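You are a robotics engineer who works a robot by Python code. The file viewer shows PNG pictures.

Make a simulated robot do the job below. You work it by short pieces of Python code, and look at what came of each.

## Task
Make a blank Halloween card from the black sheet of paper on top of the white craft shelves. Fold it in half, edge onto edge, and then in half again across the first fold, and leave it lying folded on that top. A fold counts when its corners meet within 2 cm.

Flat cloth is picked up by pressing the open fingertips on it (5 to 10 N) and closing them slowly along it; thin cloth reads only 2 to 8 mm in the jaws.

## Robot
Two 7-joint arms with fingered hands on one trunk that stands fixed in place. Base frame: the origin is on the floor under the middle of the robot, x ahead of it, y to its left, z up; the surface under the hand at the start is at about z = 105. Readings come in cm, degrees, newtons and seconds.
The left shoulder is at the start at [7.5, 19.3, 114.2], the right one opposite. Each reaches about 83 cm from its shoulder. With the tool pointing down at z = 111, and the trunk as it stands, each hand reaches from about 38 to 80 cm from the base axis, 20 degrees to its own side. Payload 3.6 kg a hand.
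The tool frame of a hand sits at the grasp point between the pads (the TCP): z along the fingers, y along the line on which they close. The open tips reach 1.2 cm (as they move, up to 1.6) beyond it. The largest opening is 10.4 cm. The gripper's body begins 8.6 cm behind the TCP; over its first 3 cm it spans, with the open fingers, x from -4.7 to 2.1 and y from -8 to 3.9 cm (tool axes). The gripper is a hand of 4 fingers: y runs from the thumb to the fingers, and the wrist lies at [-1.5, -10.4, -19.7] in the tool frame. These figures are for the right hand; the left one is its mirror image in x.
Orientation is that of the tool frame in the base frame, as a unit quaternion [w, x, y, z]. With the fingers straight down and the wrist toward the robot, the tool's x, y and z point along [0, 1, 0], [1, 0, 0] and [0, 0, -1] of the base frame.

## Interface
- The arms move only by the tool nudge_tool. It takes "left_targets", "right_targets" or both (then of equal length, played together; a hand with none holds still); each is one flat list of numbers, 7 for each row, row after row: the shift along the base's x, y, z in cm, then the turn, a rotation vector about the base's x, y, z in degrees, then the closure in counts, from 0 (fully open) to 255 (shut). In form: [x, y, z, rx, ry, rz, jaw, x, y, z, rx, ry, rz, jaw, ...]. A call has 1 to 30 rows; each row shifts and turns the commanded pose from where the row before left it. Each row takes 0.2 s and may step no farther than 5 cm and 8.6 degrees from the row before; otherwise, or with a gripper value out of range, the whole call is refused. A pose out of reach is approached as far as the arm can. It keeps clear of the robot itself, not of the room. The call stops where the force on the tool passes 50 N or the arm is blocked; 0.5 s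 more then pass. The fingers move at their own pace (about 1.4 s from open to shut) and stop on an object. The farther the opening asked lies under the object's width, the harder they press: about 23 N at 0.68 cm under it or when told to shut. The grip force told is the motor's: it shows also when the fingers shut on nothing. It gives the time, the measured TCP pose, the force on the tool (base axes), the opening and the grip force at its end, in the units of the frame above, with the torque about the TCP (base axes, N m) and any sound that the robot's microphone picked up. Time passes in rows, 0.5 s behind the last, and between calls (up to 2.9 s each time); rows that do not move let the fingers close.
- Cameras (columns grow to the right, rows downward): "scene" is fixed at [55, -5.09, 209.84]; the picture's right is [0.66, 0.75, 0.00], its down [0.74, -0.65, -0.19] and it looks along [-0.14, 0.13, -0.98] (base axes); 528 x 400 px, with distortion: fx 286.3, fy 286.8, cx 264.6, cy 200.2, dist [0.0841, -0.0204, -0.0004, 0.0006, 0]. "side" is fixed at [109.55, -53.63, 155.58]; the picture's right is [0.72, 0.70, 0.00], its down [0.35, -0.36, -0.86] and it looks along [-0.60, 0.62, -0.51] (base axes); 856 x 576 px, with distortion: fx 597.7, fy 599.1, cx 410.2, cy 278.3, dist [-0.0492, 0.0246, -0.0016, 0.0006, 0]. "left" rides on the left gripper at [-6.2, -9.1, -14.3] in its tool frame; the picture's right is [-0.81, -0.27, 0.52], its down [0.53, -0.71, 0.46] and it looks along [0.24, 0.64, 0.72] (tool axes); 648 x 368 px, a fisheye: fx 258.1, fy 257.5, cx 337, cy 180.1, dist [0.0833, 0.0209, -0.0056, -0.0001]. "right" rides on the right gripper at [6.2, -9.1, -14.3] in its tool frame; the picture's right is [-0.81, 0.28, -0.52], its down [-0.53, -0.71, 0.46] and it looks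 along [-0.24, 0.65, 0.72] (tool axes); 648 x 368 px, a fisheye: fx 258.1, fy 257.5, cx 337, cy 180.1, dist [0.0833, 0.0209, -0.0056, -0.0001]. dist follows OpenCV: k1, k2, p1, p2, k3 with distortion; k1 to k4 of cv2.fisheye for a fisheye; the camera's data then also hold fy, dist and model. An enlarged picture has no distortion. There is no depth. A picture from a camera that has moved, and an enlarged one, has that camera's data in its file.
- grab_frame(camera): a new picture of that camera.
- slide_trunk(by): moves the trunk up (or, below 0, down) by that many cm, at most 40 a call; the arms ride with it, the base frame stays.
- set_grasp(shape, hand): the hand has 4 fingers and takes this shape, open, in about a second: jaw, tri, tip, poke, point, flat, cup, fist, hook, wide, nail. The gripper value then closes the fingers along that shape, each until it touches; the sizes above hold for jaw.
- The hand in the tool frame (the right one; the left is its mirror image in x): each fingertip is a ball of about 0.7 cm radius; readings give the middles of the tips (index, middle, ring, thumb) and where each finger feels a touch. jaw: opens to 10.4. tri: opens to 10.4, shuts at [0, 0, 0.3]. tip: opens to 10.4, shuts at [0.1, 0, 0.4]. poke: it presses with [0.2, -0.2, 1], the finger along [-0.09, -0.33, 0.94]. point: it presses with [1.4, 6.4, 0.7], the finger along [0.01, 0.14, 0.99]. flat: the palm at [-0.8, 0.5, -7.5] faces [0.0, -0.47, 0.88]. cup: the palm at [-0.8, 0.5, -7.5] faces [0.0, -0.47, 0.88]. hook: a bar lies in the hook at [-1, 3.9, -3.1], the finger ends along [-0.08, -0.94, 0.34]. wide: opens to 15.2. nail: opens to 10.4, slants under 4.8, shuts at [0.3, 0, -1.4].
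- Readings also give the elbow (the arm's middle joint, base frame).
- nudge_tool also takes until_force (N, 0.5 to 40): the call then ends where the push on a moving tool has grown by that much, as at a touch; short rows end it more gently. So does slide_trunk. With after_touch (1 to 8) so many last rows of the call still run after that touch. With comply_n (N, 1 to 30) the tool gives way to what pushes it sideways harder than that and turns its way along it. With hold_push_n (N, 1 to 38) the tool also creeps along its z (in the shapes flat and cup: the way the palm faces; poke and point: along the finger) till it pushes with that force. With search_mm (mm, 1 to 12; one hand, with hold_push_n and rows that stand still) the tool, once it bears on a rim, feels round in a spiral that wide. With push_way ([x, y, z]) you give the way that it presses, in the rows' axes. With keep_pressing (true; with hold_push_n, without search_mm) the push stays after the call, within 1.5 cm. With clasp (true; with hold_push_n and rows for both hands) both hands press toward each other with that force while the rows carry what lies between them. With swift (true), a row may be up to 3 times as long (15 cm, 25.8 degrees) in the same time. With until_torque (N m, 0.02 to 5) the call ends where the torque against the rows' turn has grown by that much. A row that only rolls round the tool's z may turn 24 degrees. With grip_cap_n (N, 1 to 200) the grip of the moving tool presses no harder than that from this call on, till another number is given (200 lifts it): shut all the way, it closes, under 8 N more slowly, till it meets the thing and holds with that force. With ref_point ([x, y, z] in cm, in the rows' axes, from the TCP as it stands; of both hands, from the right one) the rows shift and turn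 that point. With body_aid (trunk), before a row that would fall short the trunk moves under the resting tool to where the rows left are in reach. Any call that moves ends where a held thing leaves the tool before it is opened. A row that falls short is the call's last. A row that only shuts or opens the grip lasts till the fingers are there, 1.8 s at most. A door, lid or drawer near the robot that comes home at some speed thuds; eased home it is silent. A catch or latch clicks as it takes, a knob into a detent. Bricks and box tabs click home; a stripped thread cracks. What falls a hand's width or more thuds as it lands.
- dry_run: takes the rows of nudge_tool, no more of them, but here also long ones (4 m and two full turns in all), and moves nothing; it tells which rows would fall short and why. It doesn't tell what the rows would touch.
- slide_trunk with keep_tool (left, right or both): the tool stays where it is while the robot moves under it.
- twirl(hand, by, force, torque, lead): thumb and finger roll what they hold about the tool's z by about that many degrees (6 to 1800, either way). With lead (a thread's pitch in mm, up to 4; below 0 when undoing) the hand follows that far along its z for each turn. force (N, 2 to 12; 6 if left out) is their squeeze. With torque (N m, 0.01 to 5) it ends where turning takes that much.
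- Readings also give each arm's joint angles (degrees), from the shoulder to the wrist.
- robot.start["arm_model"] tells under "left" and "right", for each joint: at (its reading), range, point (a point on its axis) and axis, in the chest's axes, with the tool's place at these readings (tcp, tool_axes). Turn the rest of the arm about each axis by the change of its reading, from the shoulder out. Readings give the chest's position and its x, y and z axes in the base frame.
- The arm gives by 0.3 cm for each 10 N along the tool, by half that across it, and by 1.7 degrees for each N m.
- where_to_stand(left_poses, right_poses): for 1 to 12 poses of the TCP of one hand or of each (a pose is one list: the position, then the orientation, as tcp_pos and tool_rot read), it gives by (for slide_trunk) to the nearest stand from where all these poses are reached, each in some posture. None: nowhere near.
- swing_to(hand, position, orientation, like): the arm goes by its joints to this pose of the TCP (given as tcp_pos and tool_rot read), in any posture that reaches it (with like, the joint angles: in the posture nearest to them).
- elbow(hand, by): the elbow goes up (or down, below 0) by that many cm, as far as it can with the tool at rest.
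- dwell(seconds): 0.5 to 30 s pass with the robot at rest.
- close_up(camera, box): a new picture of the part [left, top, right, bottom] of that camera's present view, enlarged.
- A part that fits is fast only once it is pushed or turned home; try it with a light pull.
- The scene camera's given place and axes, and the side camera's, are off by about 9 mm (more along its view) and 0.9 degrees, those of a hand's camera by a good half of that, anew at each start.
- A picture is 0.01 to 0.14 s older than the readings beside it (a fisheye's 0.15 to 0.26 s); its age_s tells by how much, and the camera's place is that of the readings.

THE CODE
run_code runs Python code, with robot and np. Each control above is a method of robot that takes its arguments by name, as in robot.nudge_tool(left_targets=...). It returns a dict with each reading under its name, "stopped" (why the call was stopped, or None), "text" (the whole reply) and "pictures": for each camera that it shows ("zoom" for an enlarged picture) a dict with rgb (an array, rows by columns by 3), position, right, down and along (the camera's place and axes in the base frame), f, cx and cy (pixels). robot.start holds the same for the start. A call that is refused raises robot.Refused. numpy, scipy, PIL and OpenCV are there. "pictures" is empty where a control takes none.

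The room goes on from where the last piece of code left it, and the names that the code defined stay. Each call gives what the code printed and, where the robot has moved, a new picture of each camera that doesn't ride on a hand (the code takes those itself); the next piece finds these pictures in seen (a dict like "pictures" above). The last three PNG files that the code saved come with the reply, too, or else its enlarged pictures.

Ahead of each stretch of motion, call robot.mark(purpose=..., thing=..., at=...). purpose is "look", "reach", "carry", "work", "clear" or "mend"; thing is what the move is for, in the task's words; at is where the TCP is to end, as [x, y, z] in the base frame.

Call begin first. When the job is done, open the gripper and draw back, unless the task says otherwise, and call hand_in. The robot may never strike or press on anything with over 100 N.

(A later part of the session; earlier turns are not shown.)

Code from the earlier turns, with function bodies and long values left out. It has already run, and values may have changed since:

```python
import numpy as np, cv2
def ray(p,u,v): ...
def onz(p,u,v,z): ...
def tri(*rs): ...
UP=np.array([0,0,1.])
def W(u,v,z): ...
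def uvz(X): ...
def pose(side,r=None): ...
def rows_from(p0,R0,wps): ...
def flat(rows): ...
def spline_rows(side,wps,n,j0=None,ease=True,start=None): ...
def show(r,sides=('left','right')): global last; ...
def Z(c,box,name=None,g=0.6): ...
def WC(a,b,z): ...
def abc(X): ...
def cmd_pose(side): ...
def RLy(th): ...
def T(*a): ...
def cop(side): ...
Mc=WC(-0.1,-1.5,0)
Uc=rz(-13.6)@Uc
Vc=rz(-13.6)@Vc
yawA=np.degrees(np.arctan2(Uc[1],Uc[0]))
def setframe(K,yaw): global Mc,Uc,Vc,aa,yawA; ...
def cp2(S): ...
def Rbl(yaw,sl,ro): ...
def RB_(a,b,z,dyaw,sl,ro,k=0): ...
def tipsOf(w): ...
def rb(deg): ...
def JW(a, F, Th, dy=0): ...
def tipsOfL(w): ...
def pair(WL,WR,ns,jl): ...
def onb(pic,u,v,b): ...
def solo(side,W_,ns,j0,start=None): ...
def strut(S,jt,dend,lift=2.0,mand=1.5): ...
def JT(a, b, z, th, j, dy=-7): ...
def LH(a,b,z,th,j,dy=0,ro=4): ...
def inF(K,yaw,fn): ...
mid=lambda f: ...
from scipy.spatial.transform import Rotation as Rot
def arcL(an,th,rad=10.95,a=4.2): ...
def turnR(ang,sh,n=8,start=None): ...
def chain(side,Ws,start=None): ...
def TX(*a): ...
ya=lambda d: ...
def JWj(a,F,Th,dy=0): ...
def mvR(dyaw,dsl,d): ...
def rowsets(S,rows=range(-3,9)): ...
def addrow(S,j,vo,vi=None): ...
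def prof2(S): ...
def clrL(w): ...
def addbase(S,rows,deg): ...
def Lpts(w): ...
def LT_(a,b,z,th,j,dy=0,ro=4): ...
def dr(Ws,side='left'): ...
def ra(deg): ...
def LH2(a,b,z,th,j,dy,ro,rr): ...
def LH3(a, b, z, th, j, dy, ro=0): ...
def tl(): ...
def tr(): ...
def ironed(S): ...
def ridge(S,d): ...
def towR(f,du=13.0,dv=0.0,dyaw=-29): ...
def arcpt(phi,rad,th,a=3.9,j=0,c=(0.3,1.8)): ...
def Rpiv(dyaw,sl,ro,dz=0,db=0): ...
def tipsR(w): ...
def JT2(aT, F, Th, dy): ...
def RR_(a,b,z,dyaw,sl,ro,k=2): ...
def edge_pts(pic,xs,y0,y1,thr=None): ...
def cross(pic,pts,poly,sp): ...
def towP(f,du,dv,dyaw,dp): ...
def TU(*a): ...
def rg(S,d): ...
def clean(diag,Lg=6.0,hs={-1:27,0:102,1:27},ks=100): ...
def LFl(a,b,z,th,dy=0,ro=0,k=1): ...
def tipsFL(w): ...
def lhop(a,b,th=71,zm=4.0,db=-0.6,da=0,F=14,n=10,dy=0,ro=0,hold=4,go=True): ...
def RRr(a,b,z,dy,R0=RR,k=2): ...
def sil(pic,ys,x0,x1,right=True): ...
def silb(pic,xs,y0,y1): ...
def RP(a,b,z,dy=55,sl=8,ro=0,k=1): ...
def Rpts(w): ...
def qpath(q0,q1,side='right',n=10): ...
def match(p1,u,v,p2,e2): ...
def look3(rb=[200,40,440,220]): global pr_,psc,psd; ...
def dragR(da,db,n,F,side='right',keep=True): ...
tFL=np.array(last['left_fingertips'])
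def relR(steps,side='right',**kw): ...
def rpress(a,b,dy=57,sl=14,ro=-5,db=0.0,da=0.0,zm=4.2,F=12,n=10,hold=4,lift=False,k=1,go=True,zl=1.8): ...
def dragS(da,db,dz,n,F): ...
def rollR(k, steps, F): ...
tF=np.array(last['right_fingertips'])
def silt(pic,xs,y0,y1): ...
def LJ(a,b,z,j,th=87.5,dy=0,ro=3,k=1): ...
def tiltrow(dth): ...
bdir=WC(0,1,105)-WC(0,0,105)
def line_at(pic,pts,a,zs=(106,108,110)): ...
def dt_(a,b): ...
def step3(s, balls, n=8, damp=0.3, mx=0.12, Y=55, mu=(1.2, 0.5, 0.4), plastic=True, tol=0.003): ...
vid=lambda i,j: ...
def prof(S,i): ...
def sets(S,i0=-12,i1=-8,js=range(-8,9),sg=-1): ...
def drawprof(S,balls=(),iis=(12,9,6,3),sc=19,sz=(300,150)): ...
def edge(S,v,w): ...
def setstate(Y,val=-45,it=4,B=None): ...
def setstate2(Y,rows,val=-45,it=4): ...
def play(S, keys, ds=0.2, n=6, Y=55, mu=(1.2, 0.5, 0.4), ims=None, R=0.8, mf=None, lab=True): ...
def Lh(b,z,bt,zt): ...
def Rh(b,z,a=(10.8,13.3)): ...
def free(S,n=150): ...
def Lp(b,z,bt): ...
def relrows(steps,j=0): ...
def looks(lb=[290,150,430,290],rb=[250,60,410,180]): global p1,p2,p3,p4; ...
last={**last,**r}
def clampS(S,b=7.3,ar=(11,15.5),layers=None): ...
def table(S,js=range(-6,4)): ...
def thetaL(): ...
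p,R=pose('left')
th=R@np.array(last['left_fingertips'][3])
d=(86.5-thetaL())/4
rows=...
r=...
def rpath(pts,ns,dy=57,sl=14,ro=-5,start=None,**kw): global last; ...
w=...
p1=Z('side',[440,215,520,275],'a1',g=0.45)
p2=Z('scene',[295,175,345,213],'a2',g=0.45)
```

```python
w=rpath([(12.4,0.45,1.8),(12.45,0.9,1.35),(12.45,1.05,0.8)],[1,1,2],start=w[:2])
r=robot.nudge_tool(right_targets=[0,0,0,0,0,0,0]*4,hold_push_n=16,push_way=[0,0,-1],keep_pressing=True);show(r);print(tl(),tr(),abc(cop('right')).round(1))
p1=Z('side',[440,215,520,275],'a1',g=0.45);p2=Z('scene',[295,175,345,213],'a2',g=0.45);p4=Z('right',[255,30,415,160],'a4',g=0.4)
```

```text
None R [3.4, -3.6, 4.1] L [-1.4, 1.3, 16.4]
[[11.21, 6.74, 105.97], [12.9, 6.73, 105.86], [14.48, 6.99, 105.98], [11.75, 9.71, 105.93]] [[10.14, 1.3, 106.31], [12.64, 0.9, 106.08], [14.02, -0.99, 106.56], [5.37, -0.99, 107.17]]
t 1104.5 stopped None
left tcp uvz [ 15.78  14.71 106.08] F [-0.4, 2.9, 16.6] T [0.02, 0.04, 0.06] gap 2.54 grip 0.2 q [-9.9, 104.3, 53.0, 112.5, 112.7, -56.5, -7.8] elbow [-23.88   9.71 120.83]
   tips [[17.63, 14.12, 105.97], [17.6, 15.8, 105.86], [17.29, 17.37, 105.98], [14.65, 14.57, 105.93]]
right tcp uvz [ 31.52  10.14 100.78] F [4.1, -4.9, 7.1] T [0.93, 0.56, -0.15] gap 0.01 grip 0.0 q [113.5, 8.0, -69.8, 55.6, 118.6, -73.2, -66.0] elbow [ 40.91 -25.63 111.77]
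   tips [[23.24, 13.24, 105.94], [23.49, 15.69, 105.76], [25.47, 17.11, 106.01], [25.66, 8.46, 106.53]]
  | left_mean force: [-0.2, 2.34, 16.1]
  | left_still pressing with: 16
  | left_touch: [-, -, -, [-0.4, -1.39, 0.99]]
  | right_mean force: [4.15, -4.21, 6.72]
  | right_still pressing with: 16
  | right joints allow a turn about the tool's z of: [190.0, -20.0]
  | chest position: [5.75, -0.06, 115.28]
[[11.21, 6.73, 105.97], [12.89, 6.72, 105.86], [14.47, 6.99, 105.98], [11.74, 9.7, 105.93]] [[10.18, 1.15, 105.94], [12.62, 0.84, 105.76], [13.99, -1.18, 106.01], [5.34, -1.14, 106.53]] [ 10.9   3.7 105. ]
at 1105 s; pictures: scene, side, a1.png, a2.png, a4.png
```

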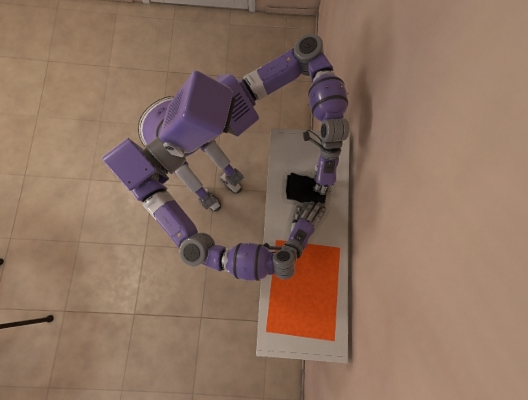

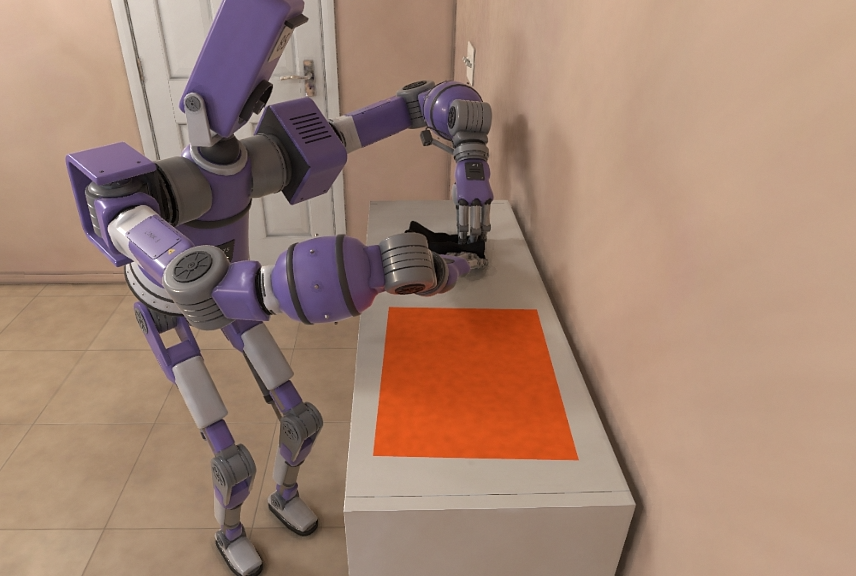

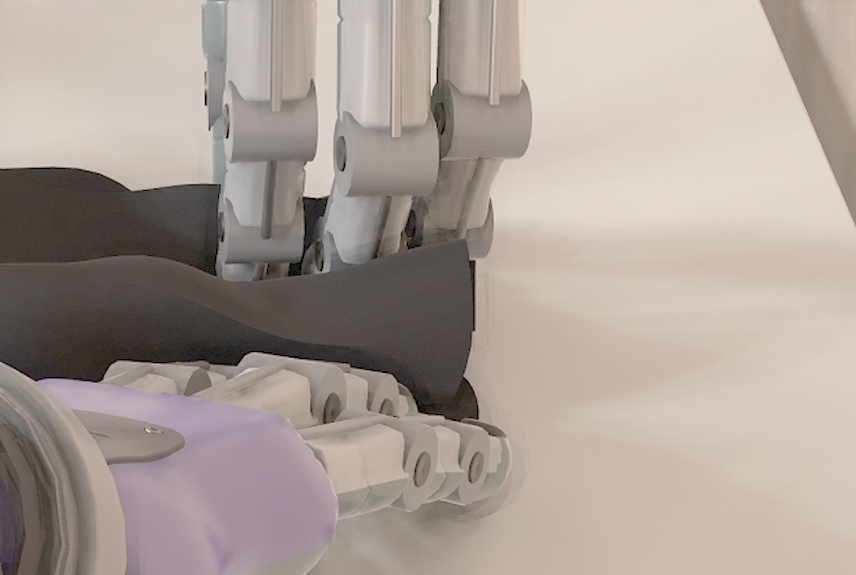

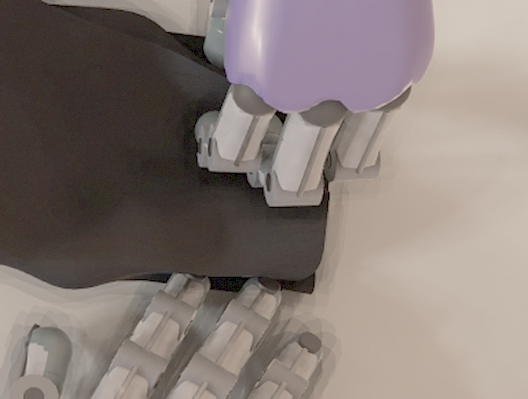

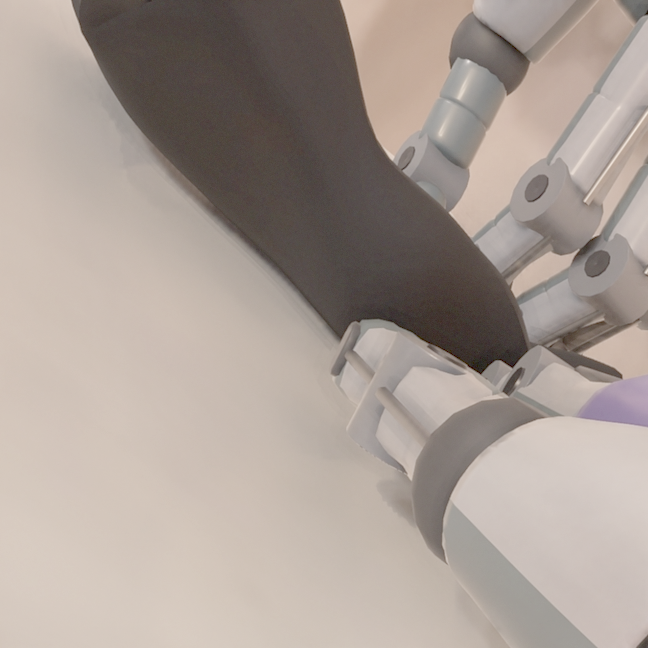

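```python
p,R=pose('left');pc,Rc=cmd_pose('left')
Ws=[(p+UP*0.5+bdir*0.2,Rc,170),(p+UP*2.0+bdir*1.5,Rc,150),(p+UP*4.5+bdir*5,Rc,90),(p+UP*5+bdir*12,Rc,0)]
rows=solo('left',Ws,[2,2,2,3],177,start=(pc,Rc))
print(robot.dry_run(left_targets=flat(rows))['text'][:60])
robot.mark(purpose='mend',thing='black sheet: top layer of the card',at=Ws[-1][0].round(1).tolist())
r=robot.nudge_tool(left_targets=flat(rows));show(r);print(tl(),tr())
p1=Z('side',[385,200,535,301],'a1',g=0.45);p2=Z('scene',[280,165,350,218],'a2',g=0.45);p3=Z('left',[250,40,430,200],'a3',g=0.45)
```

```text
every row is in reach
left fingertips at the last pose, as n
t 1107.5 stopped None
left tcp uvz [  3.74  14.27 111.07] F [0.1, 0.5, 0.5] T [-0.02, 0.0, 0.06] gap 9.98 grip 0.1 q [5.3, 85.2, 59.9, 114.7, 114.3, -84.9, -11.6] elbow [-29.71   6.53 113.23]
   tips [[9.65, 13.95, 111.18], [9.5, 15.55, 111.05], [9.52, 17.21, 111.2], [-2.2, 14.06, 110.54]]
right tcp uvz [ 31.14  10.14 100.28] F [0.3, -1.0, 16.7] T [1.41, 0.53, -0.01] gap 0.01 grip 0.0 q [112.4, 8.1, -69.2, 56.0, 118.8, -72.7, -66.9] elbow [ 40.44 -25.73 111.1 ]
   tips [[22.91, 13.06, 105.36], [23.19, 15.57, 105.45], [25.28, 16.94, 105.69], [25.39, 8.33, 106.1]]
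  | right_still pressing with: 16
  | right_touch: [[1.25, 9.53, -2.06], [-1.1, 10.59, -1.53], -, -]
  | left joints allow a turn about the tool's z of: [150.0, -200.0]
  | chest position: [5.75, -0.01, 115.28]
[[11.25, 14.71, 111.18], [12.86, 14.83, 111.05], [14.52, 14.76, 111.2], [11.67, 26.56, 110.54]] [[10.01, 1.48, 105.36], [12.51, 1.13, 105.45], [13.82, -0.99, 105.69], [5.21, -0.87, 106.1]]
at 1108 s; pictures: scene, side, a1.png, a2.png, a3.png
```

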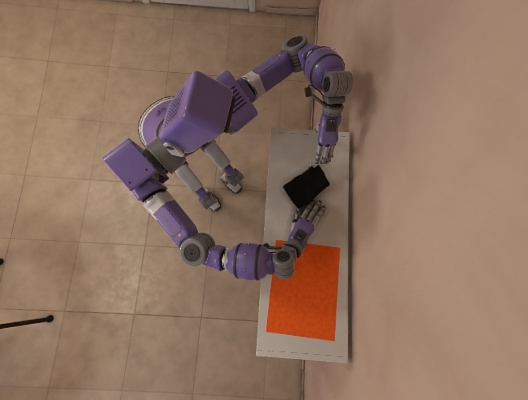

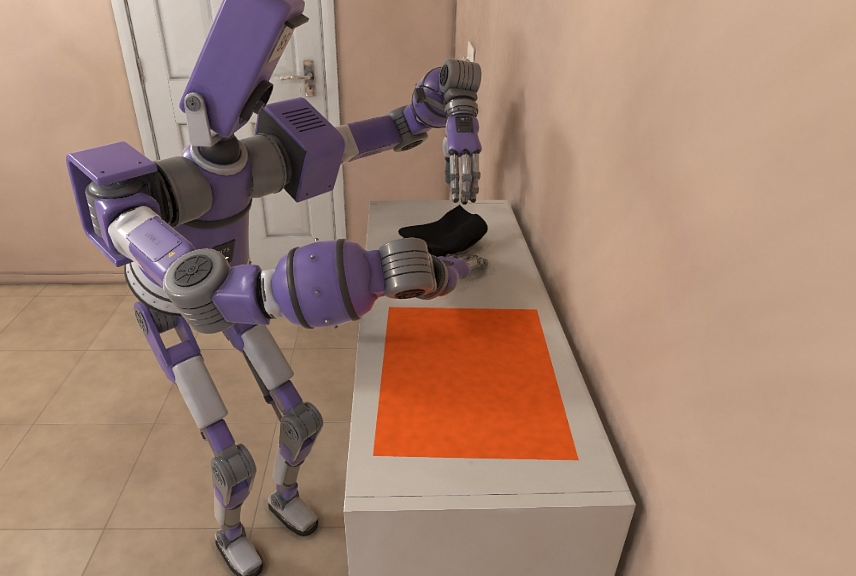

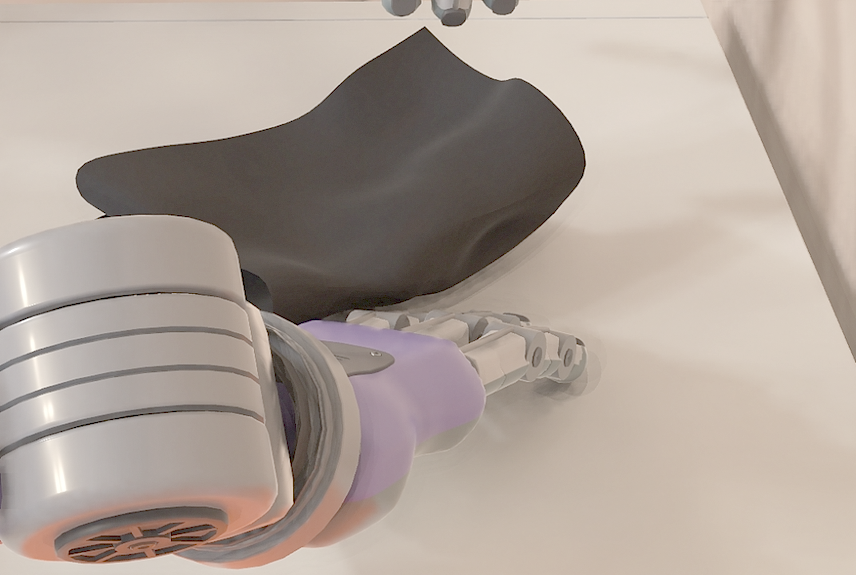

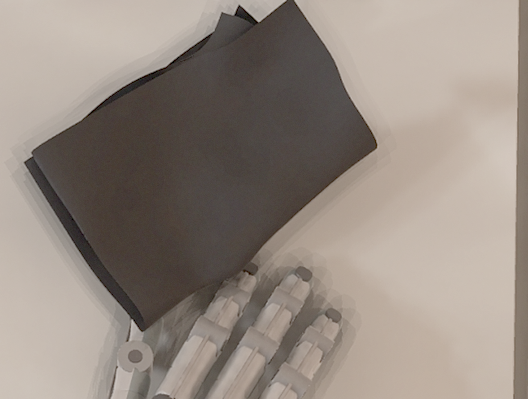

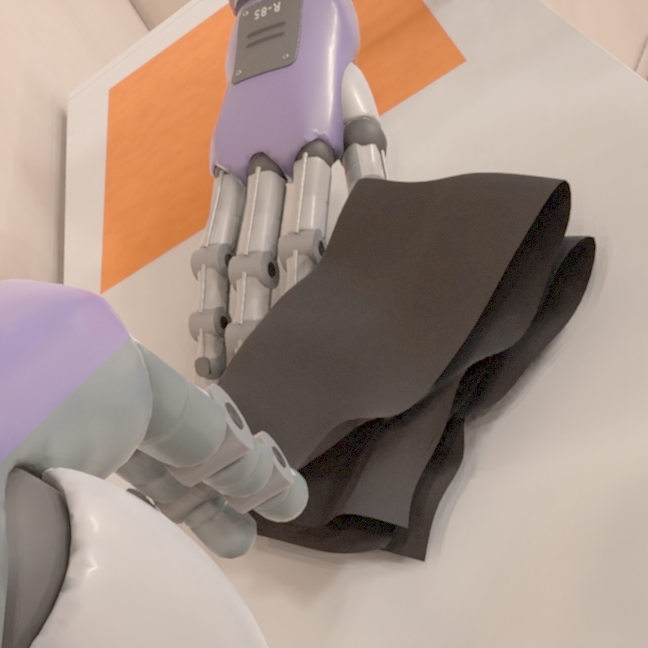

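```python
p2=Z('scene',[275,155,350,215],'a2',g=0.45);p3=Z('left',[305,140,385,195],'a3',g=0.4);p4=Z('right',[215,10,415,190],'a4',g=0.45)
```

```text
at 1108 s; pictures: a2.png, a3.png, a4.png
```

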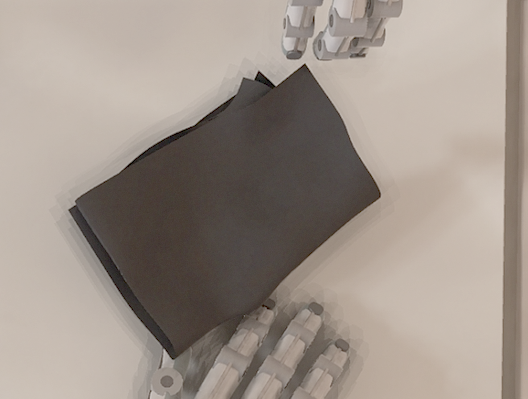

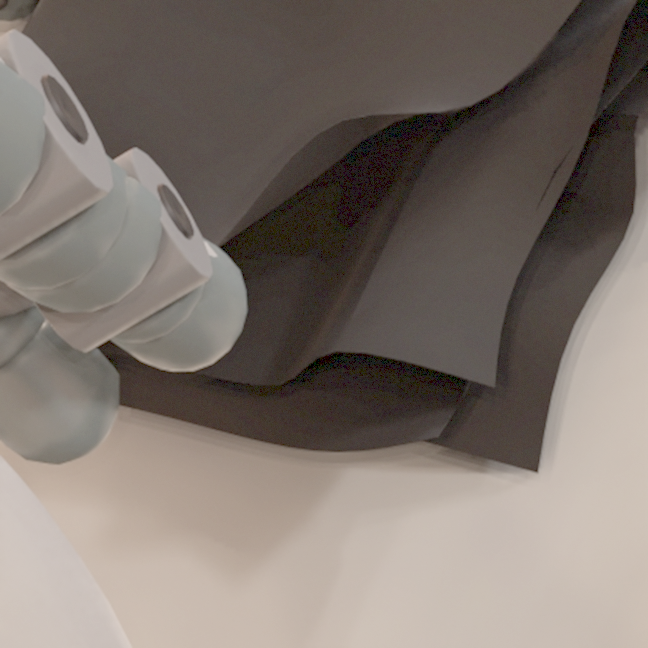

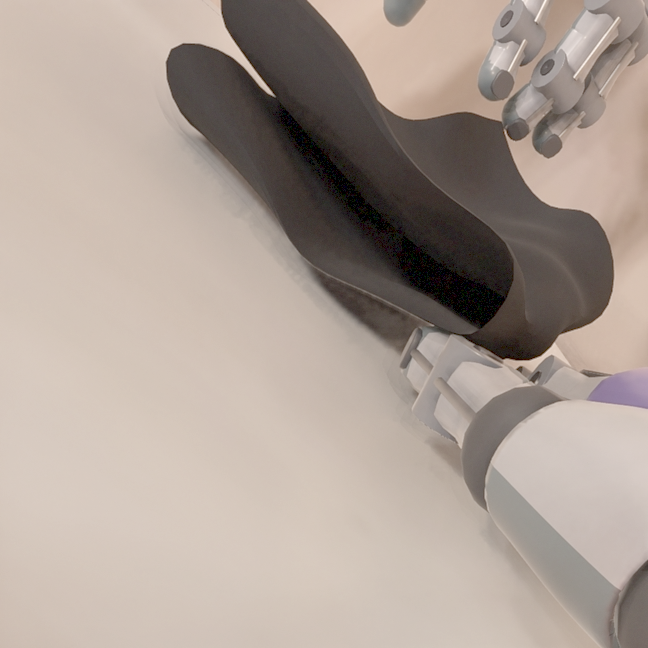

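```python
print('D',T((p1,424,27),(p2,306,64)),T((p1,424,27),(p2,306,64),(p4,503,120)))
print('A',T((p3,496,386),(p2,243,77)))
print('C',T((p3,538,471),(p2,259,71)))
print('B?',[abc(onz(p3,468,384,z)).round(1).tolist() for z in (105.3,105.8)],[abc(onz(p3,440,438,z)).round(1).tolist() for z in (105.3,106)])
print('K',T((p2,174,359),(p4,478,330)))
print('M1',T((p2,76,200),(p1,80,172)),'M2',T((p2,68,210),(p4,172,52)))
print('H',T((p2,381,196),(p1,585,160),(p4,612,262)))
print('crest',T((p1,515,79),(p4,580,208)),'valley',T((p1,500,81),(p4,548,205)))
print('Dedge',T((p1,360,68),(p4,462,112)))
print(uvz(WC(14,14,105)),uvz(WC(0,5,105)))
```

```text
D ([11.7, 13.9, 110.4], [0.09, 0.09]) ([11.8, 13.8, 110.5], [0.17, 0.09, 0.17])
A ([8.9, 14.3, 106.8], [0.1, 0.1])
C ([9.5, 14.9, 105.9], [0.57, 0.57])
B? [[9.3, 12.6, 105.3], [9.2, 13.1, 105.8]] [[9.9, 13.2, 105.3], [9.8, 13.8, 106.0]]
K ([4.8, -1.7, 107.5], [0.03, 0.03])
M1 ([-0.5, 6.8, 109.0], [0.01, 0.01]) M2 ([-0.6, 6.8, 106.4], [0.11, 0.11])
H ([15.5, 6.9, 109.4], [0.25, 0.74, 0.85])
crest ([13.9, 9.3, 110.4], [0.03, 0.03]) valley ([13.7, 10.6, 109.8], [0.07, 0.07])
Dedge ([9.3, 11.9, 109.8], [0.08, 0.08])
[ 10.29  16.72 105.  ] [ 19.66   2.96 105.  ]
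at 1108 s; pictures: none, as the robot has not moved
```

```python
p,R=pose('right');pc,Rc=cmd_pose('right');bk=Uc*0.5-Vc*0.87
Ws=[(p+UP*0.3+bk*0.2,Rc,0),(p+UP*0.4+bk*3.5,Rc,0),RP(12.5,-4.5,5,50,15,-5),RP(11,-4,10,30,20,-5)]
rows=solo('right',Ws,[1,3,3,5],0,start=(pc,Rc))
print(robot.dry_run(right_targets=flat(rows))['text'][:60])
robot.mark(purpose='mend',thing='black sheet: let it lie free',at=Ws[-1][0].round(1).tolist())
r=robot.nudge_tool(right_targets=flat(rows));show(r,('right',));print(tl(),tr())
p1=Z('side',[385,190,535,291],'a1',g=0.45);p2=Z('scene',[275,155,350,215],'a2',g=0.45);p4=Z('right',[215,40,415,200],'a4',g=0.45)
```

```text
every row is in reach
right fingertips at the last pose, as 
t 1110.4 stopped None
right tcp uvz [ 33.5    5.09 112.14] F [0.8, 0.6, -0.5] T [0.0, -0.03, -0.01] gap 0.01 grip 0.0 q [131.3, 20.6, -75.2, 79.6, 107.4, -69.2, -21.0] elbow [ 44.17 -31.79 120.7 ]
   tips [[27.09, 12.1, 115.08], [28.45, 14.27, 115.02], [30.82, 14.61, 115.62], [26.96, 7.03, 117.0]]
  | right joints allow a turn about the tool's z of: [170.0, -60.0]
  | chest position: [5.87, 0.08, 115.06]
[[11.37, 14.81, 111.21], [12.97, 14.93, 111.08], [14.63, 14.86, 111.23], [11.79, 26.66, 110.57]] [[8.94, -2.67, 115.08], [11.07, -4.09, 115.02], [11.35, -6.46, 115.62], [3.87, -2.4, 117.0]]
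at 1110 s; pictures: scene, side, a1.png, a2.png, a4.png
```

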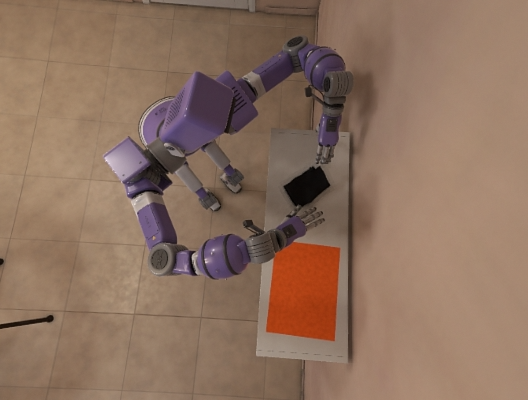

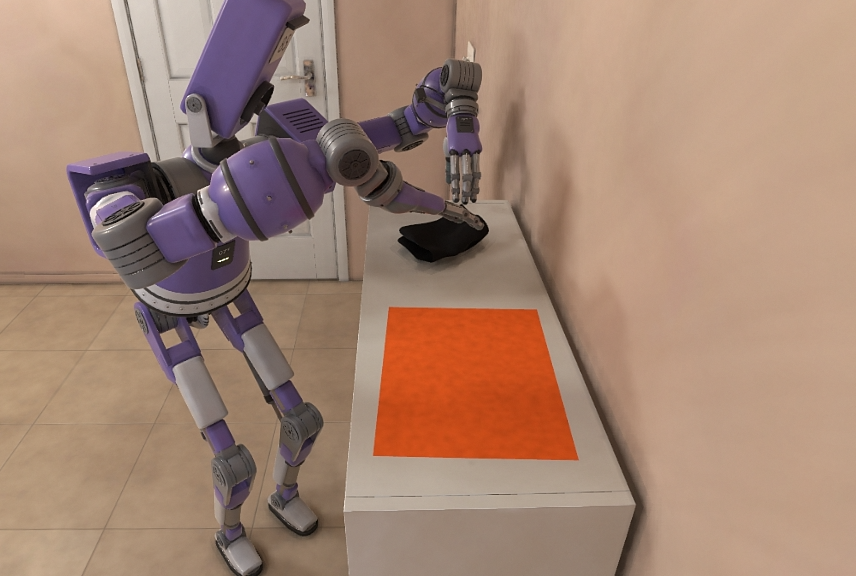

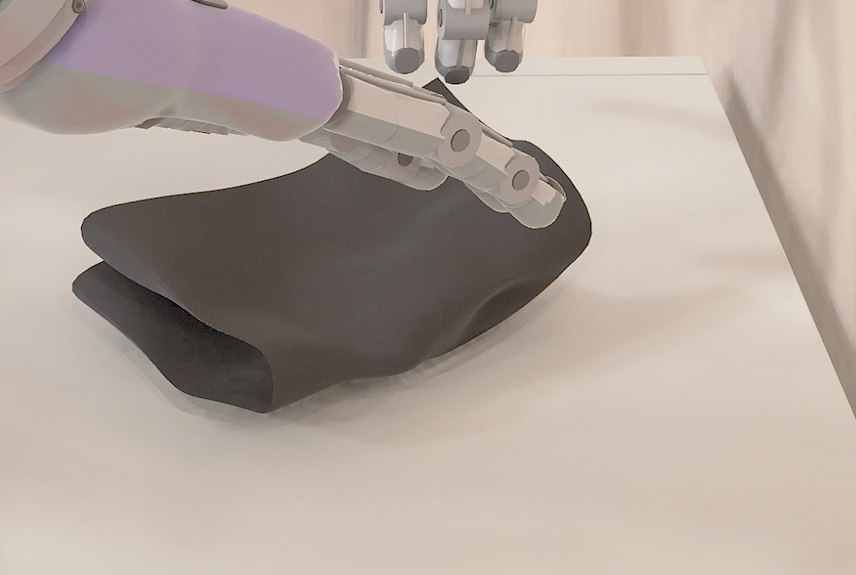

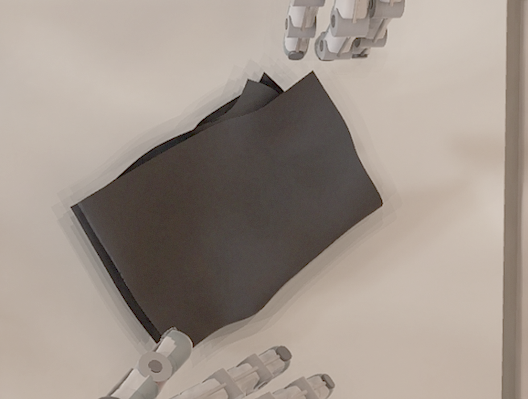

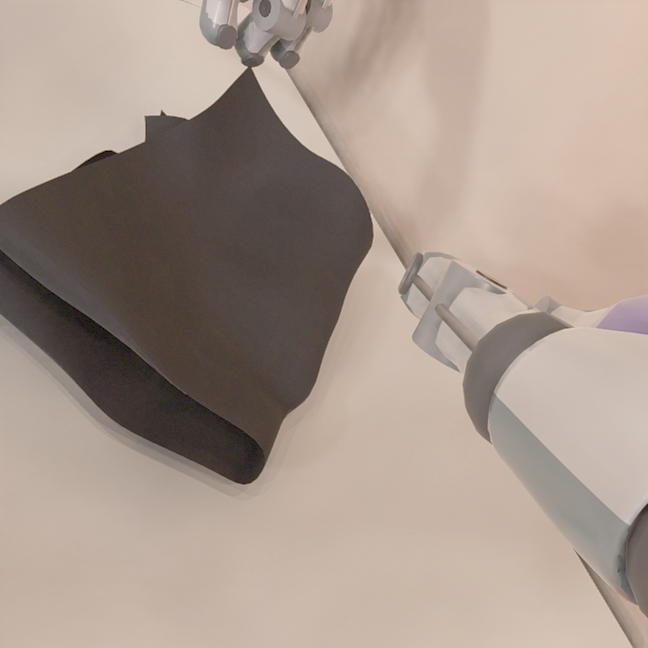

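```python
Kx,e=tri(ray(p1,268,412),ray(p4,248,484));print('K',abc(Kx).round(1),e)
M2x,e=tri(ray(p1,73,286),ray(p2,70,207));print('M2',abc(M2x).round(1),e)
print('M1',T((p1,85,222),(p2,79,204)))
print('D',T((p1,438,77),(p2,313,70),(p4,250,67)))
print('A',T((p2,248,79),(p4,145,116)),'C',T((p2,265,72),(p4,162,110)))
e2=sil(p2,range(72,208,1),280,420)
e4=sil(p4,range(70,260,6),230,385)
yaw0=yawA;Mc0=Mc.copy()
pts=[]
for u,v in e4:
    es=[(lambda q:(q[1][0],q[0]))(tri(ray(p4,u,v),ray(p2,u2,v2))) for u2,v2 in e2[::2]];es.sort(key=lambda q:q[0]);pts.append(es[0][1]);
setframe(Kx[:2],yawA+38)
print(yawA,[abc(x).round(1).tolist() for x in pts])
print('K',abc(Kx).round(1),'M2',abc(M2x).round(1));print('M1',T((p1,85,222),(p2,79,204)))
print('D',T((p1,438,77),(p2,313,70),(p4,250,67)))
print('A',T((p2,248,79),(p4,145,116)),'C',T((p2,265,72),(p4,162,110)),'H',T((p1,591,232),(p2,383,205),(p4,373,235)))
```

```text
K [  4.6  -1.9 107. ] [0.14152464175421303, 0.14152464175421997]
M2 [ -0.7   6.9 106.9] [0.007918767326044714, 0.007918767326056723]
M1 ([-0.3, 6.4, 109.4], [0.01, 0.01])
D ([12.1, 13.2, 111.0], [0.13, 0.16, 0.22])
A ([9.3, 13.8, 107.6], [0.17, 0.17]) C ([10.2, 14.1, 107.7], [0.17, 0.17])
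86.82047473537365 [[13.2, 3.1, 115.0], [13.5, 3.4, 114.3], [14.7, 5.3, 112.0], [14.7, 5.1, 111.9], [14.6, 4.8, 111.9], [14.6, 4.5, 111.9], [14.6, 4.3, 111.8], [14.6, 4.2, 111.6], [14.6, 4.0, 111.5], [14.6, 3.8, 111.4], [14.5, 3.5, 111.4], [14.4, 3.3, 111.3], [14.4, 3.1, 111.2], [14.3, 2.9, 111.2], [14.2, 2.6, 111.1], [14.1, 2.4, 111.0], [14.2, 2.2, 110.8], [14.2, 2.1, 110.7], [14.1, 1.7, 110.7], [14.1, 1.5, 110.6], [14.0, 1.2, 110.5], [14.0, 1.0, 110.4], [14.0, 0.7, 110.3], [14.0, 0.5, 110.2], [14.1, 0.3, 110.0], [14.1, 0.1, 109.8], [13.7, -0.4, 110.1], [13.7, -0.5, 110.0], [13.9, -0.4, 109.3], [14.0, -0.4, 109.0], [14.1, -0.5, 108.7], [14.2, -0.5, 108.3]]
K [  0.   0. 107.] M2 [  1.3  10.2 106.9]
M1 ([1.3, 9.6, 109.4], [0.01, 0.01])
D ([15.2, 7.3, 111.0], [0.13, 0.16, 0.22])
A ([13.4, 9.5, 107.6], [0.17, 0.17]) C ([14.3, 9.2, 107.7], [0.17, 0.17]) H ([14.2, -0.4, 108.8], [0.45, 0.03, 0.45])
at 1110 s; pictures: none, as the robot has not moved
```

```python
p3=Z('left',[285,100,405,200],'a3',g=0.4);p1=Z('side',[450,200,500,255],'a1',g=0.4);print(abc(p3['position']).round(1),uvz(p3['position']))
```

```text
[ 21.5  24.5 125.1] [ -6.14   8.74 125.11]
at 1110 s; pictures: a3.png, a1.png
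```

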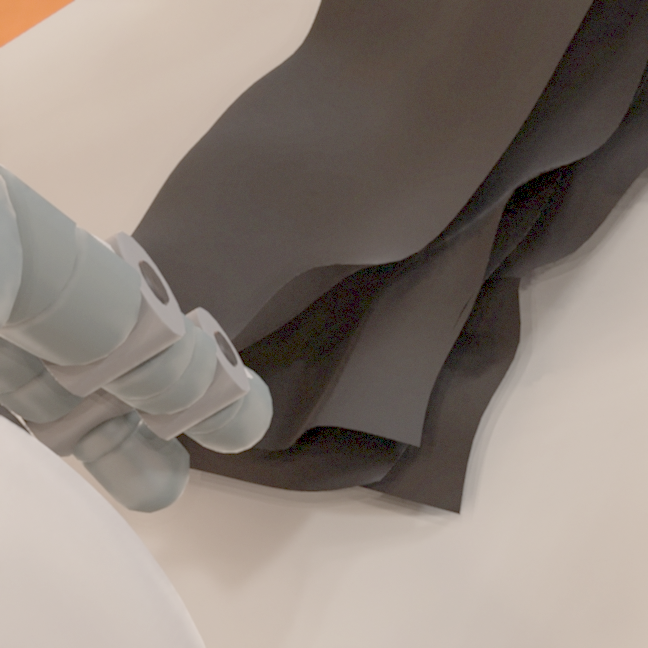

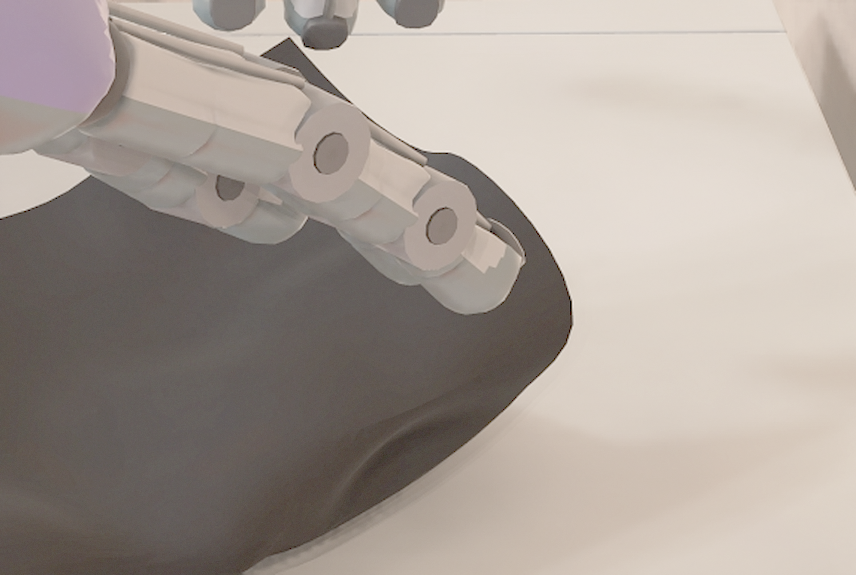

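```python
print('A',T((p2,248,79),(p4,145,116),(p3,420,447)))
print('C',T((p2,265,72),(p3,461,513)),T((p4,162,110),(p3,461,513)))
print('B',T((p2,265,72),(p3,412,447)),T((p4,162,110),(p3,412,447)))
print([abc(onz(p3,461,513,z)).round(1).tolist() for z in (105.1,106,107)])
p2=Z('scene',[303,160,328,180],'a2',g=0.4);p4=Z('right',[245,55,295,95],'a4',g=0.4)
```

```text
A ([13.4, 9.6, 107.3], [0.07, 0.33, 0.27])
C ([14.3, 10.0, 106.0], [0.65, 0.65]) ([14.5, 10.0, 106.9], [1.06, 1.06])
B ([13.9, 9.7, 107.6], [0.49, 0.49]) ([13.7, 9.4, 107.7], [0.56, 0.56])
[[13.5, 9.9, 105.1], [13.9, 10.5, 106.0], [14.3, 11.2, 107.0]]
at 1110 s; pictures: a2.png, a4.png
```

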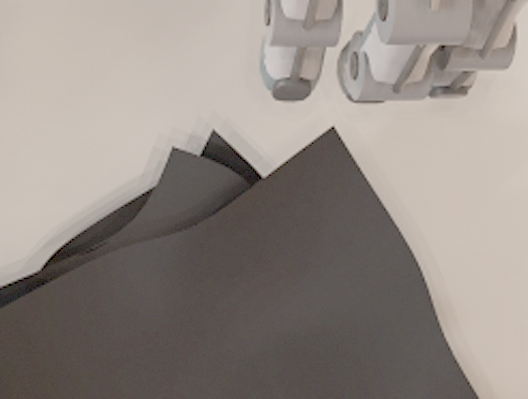

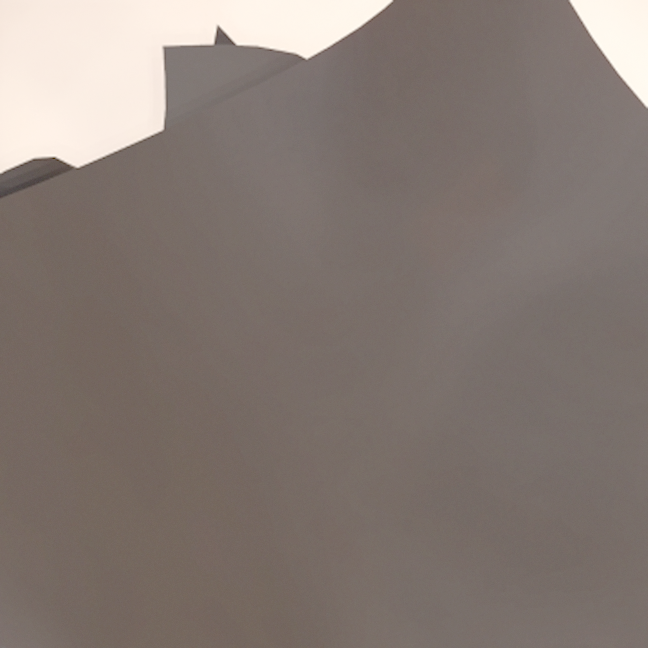

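```python
CK={'K':WC(0,0,107),'M2':WC(1.3,10.2,106.9),'C':WC(13.5,9.9,105.1),'H':WC(14.2,-0.4,108.5),'D':WC(15.2,7.3,111)}
print({k:uvz(v).round(1).tolist() for k,v in CK.items()})
cardyaw=yawA;cardK=Mc.copy()
setframe(W(0,0,105)[:2],47.3)
print(abc(W(10,5,105)))
def RU(u,v,z,dy=0,sl=14,ro=0,k=1): return RP(v,-u,z,dy,sl,ro,k)
def LU(u,v,z,th=75,dy=0,ro=0,k=1): return LFl(v,-u,z,th,dy,ro,k)
def tu(side): 
    p,R=pose(side);return uvz(np.array(last[side+'_fingertips'])@R.T+p).round(1).tolist()
def tuR(w): return uvz(tF@w[1].T+w[0]).round(1).tolist()
def tuL(w): return uvz(tFL@w[1].T+w[0]).round(1).tolist()
print(tuR(RU(20,5,1,0)),tuR(RU(20,5,1,50)));print(tuL(LU(20,5,1,75)),tuL(LU(20,5,1,60)))
```

```text
{'K': [26.5, 7.7, 107.0], 'M2': [17.8, 2.3, 106.9], 'C': [10.2, 11.9, 105.1], 'H': [17.7, 18.9, 108.5], 'D': [11.2, 14.8, 111.0]}
[  5. -10. 105.]
[[17.6, 3.9, 106.4], [20.0, 5.0, 106.0], [22.2, 4.1, 106.3], [14.9, -0.5, 107.6]] [[19.3, 2.5, 106.4], [20.0, 5.0, 106.0], [22.1, 6.1, 106.3], [20.9, -2.4, 107.6]]
[[18.9, 2.7, 106.3], [20.0, 5.0, 106.0], [19.0, 7.1, 106.2], [14.5, -0.2, 107.4]] [[18.8, 2.7, 106.0], [20.0, 5.0, 106.0], [19.0, 7.1, 106.0], [14.3, -0.2, 106.0]]
at 1110 s; pictures: none, as the robot has not moved
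```

```python
def ok(w,side):
    try: t=dr([w],side)
    except Exception as e: return 'E'
    return 'Y' if t.startswith('every') else '-'
for u in (14,20,26):
    for v in (-2,4,10,15):
        print('R',u,v,''.join(ok(RU(u,v,1,dy,sl),'right') for sl in (14,30) for dy in (-10,10,30,50,70)),' L',''.join(ok(LU(u,v,1,th,dy),'left') for th in (65,75,90) for dy in (-20,0,20)))
```

```text
R 14 -2 --YYY--YYY  L Y--Y--Y--
R 14 4 -YYYYYYYYY  L Y--Y--YY-
R 14 10 YYYYYYYYYY  L YY-YY-YY-
R 14 15 YYYYYYYYYY  L YYYYYYYYY
R 20 -2 --YYYYYYYY  L Y--Y--Y--
R 20 4 YYYYYYYYYY  L Y--Y--YY-
R 20 10 YYYYYYYYYY  L YY-YY-YYY
R 20 15 YYYYYYYYYY  L YYYYYYYYY
R 26 -2 -YYYYYYYYY  L Y--Y--Y--
R 26 4 YYYYYYYYYY  L YY-YY-YY-
R 26 10 YYYYYYYYYY  L YY-YY-YYY
R 26 15 YYYY-YYYY-  L YYYYYYYYY
at 1110 s; pictures: scene, side
```

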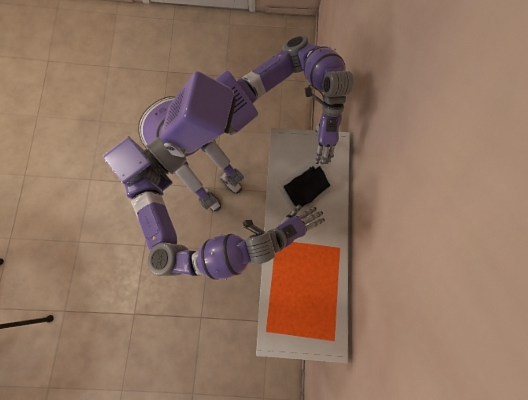

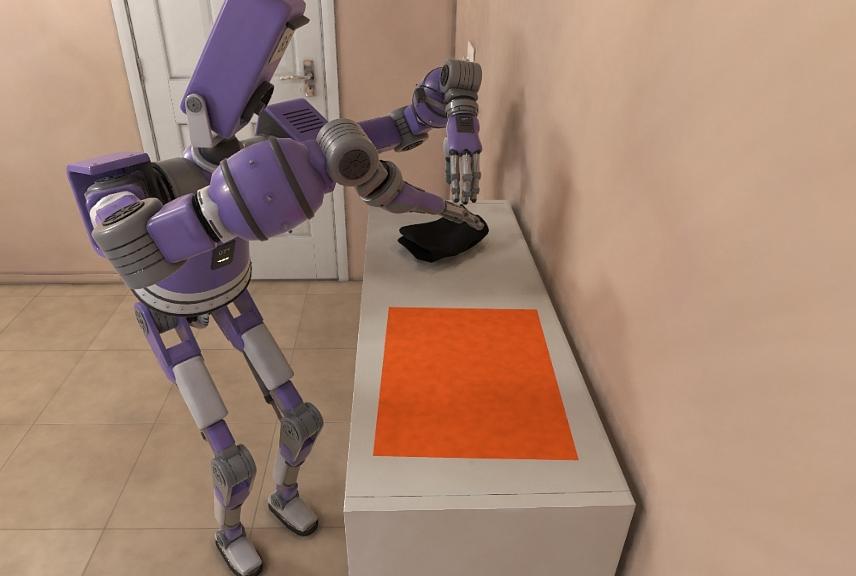

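```python
Ws=[RU(22,9.5,9,12,18,-2),RU(19.2,7.4,5,2,16,-4),RU(19.0,7.35,1.3,2,16,-4)]
We=RU(27.5,9.0,1.3,52.5,16,-4)
print(tuR(Ws[-1]),tuR(We),dr(Ws+[RU(23,8,1.3,27,16,-4),We],'right'))
rows=spline_rows('right',Ws,12,j0=0)
robot.mark(purpose='mend',thing='black sheet: turn the card on the top',at=We[0].round(1).tolist())
r=robot.nudge_tool(right_targets=flat(rows));print(r['stopped'],r['right_contact_force'])
r=robot.nudge_tool(right_targets=[0]*7*3,hold_push_n=6,push_way=[0,0,-1],keep_pressing=True);show(r,('right',));print(tu('right'))
p1=Z('side',[385,190,535,291],'a1',g=0.45);p2=Z('scene',[275,155,350,215],'a2',g=0.45);p3=Z('left',[270,60,430,200],'a3',g=0.4)
```

```text
[[16.7, 6.2, 106.5], [19.0, 7.3, 106.3], [21.2, 6.6, 106.8], [14.1, 1.7, 107.8]] [[26.9, 6.5, 106.5], [27.5, 9.0, 106.3], [29.5, 10.2, 106.8], [28.8, 1.6, 107.8]] every row is in reach
None [-0.3, -0.2, 1.5]
t 1115.2 stopped None
right tcp uvz [ 18.45  -2.73 101.73] F [0.3, 0.5, 1.2] T [0.08, -0.07, 0.01] gap 0.01 grip 0.0 q [134.4, 21.6, -91.6, 133.5, 54.1, -65.9, 72.3] elbow [ 44.27 -32.45 121.41]
   tips [[16.45, 5.96, 105.89], [18.6, 7.27, 105.97], [21.0, 6.37, 106.34], [13.87, 1.56, 107.28]]
  | left_mean force: [0.34, 0.22, -0.02]
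  | right_mean force: [0.2, -0.14, 0.87]
  | right_still pressing with: 6
  | right joints allow a turn about the tool's z of: [110.0, -220.0]
  | chest position: [5.85, 0.07, 115.11]
[[16.4, 6.0, 105.9], [18.6, 7.3, 106.0], [21.0, 6.4, 106.3], [13.9, 1.6, 107.3]]
at 1115 s; pictures: scene, side, a1.png, a2.png, a3.png
```

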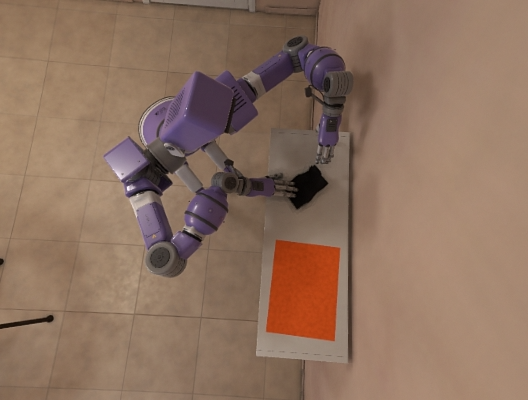

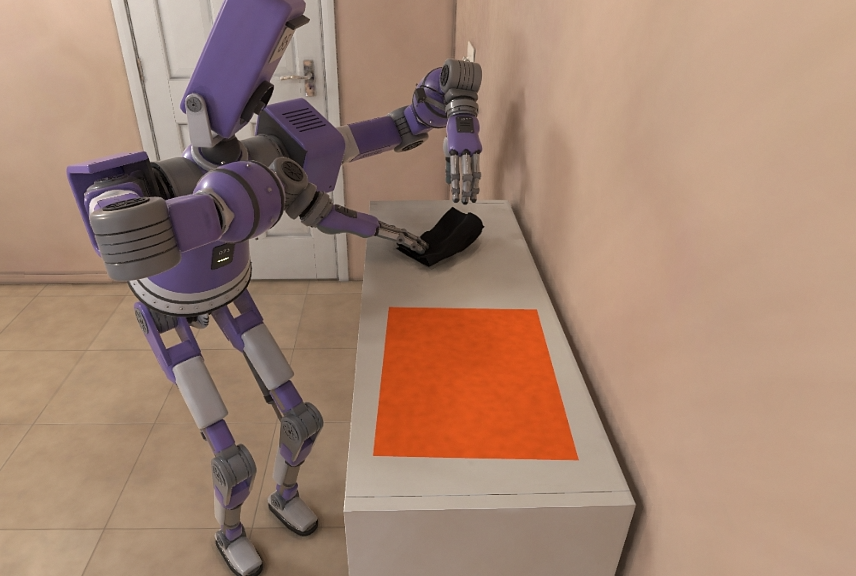

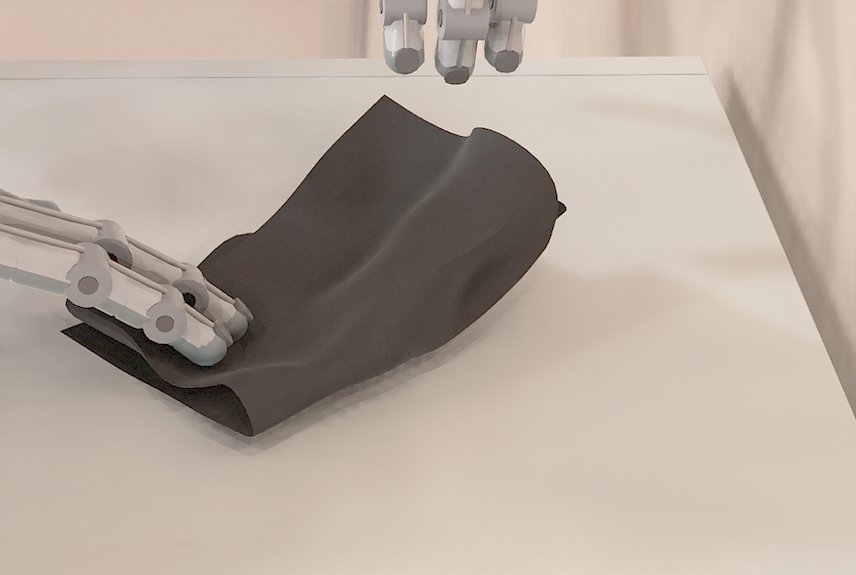

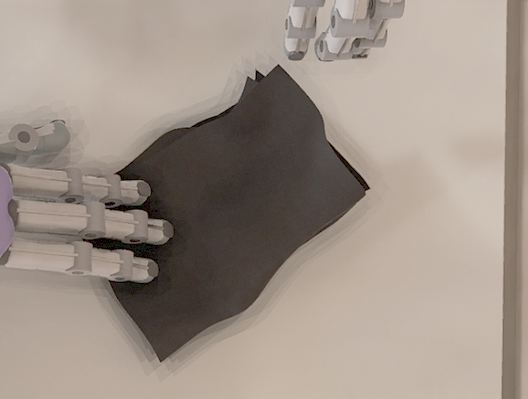

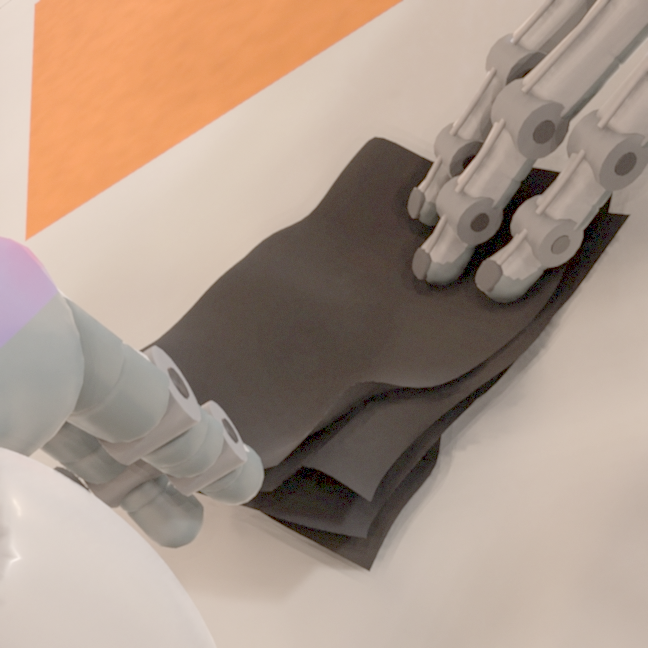

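```python
def slideR(u0,v0,dy0,u1,v1,dy1,n,F,sl=16,ro=-4,k=1,pre=2):
    Ws=[RU(u0+(u1-u0)*s,v0+(v1-v0)*s,1,dy0+(dy1-dy0)*s,sl,ro,k) for s in 0.5-0.5*np.cos(np.pi*np.arange(n+1)/n)]
    rows=[[0]*7]*pre+rows_from(Ws[0][0],Ws[0][1],Ws[1:])
    t=robot.dry_run(right_targets=flat(rows))['text'][:80];print(t)
    if not t.startswith('every'): return
    r=robot.nudge_tool(right_targets=flat(rows),hold_push_n=F,push_way=[0,0,-1],keep_pressing=True);show(r,('right',));return r
r=slideR(18.6,7.3,2,27.5,9.0,51,14,8)
p1=Z('side',[385,210,535,311],'a1',g=0.45);p2=Z('scene',[275,170,350,230],'a2',g=0.45);p3=Z('left',[300,50,430,170],'a3',g=0.4)
```

```text
every row is in reach
right fingertips at the last pose, as now bent (base frame
t 1119.1 stopped None
right tcp uvz [ 34.88   2.25 101.3 ] F [-1.4, 0.5, 8.8] T [0.88, 0.08, 0.08] gap 0.01 grip 0.0 q [118.2, 28.2, -80.0, 80.4, 124.3, -63.3, -56.0] elbow [ 46.24 -35.03 113.46]
   tips [[27.0, 6.45, 105.82], [27.35, 8.8, 105.87], [29.71, 10.02, 106.15], [28.74, 1.45, 106.94]]
  | right_still pressing with: 8
  | right joints allow a turn about the tool's z of: [220.0, -80.0]
  | chest position: [5.73, 0.02, 115.23]
at 1119 s; pictures: scene, side, a1.png, a2.png, a3.png
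```

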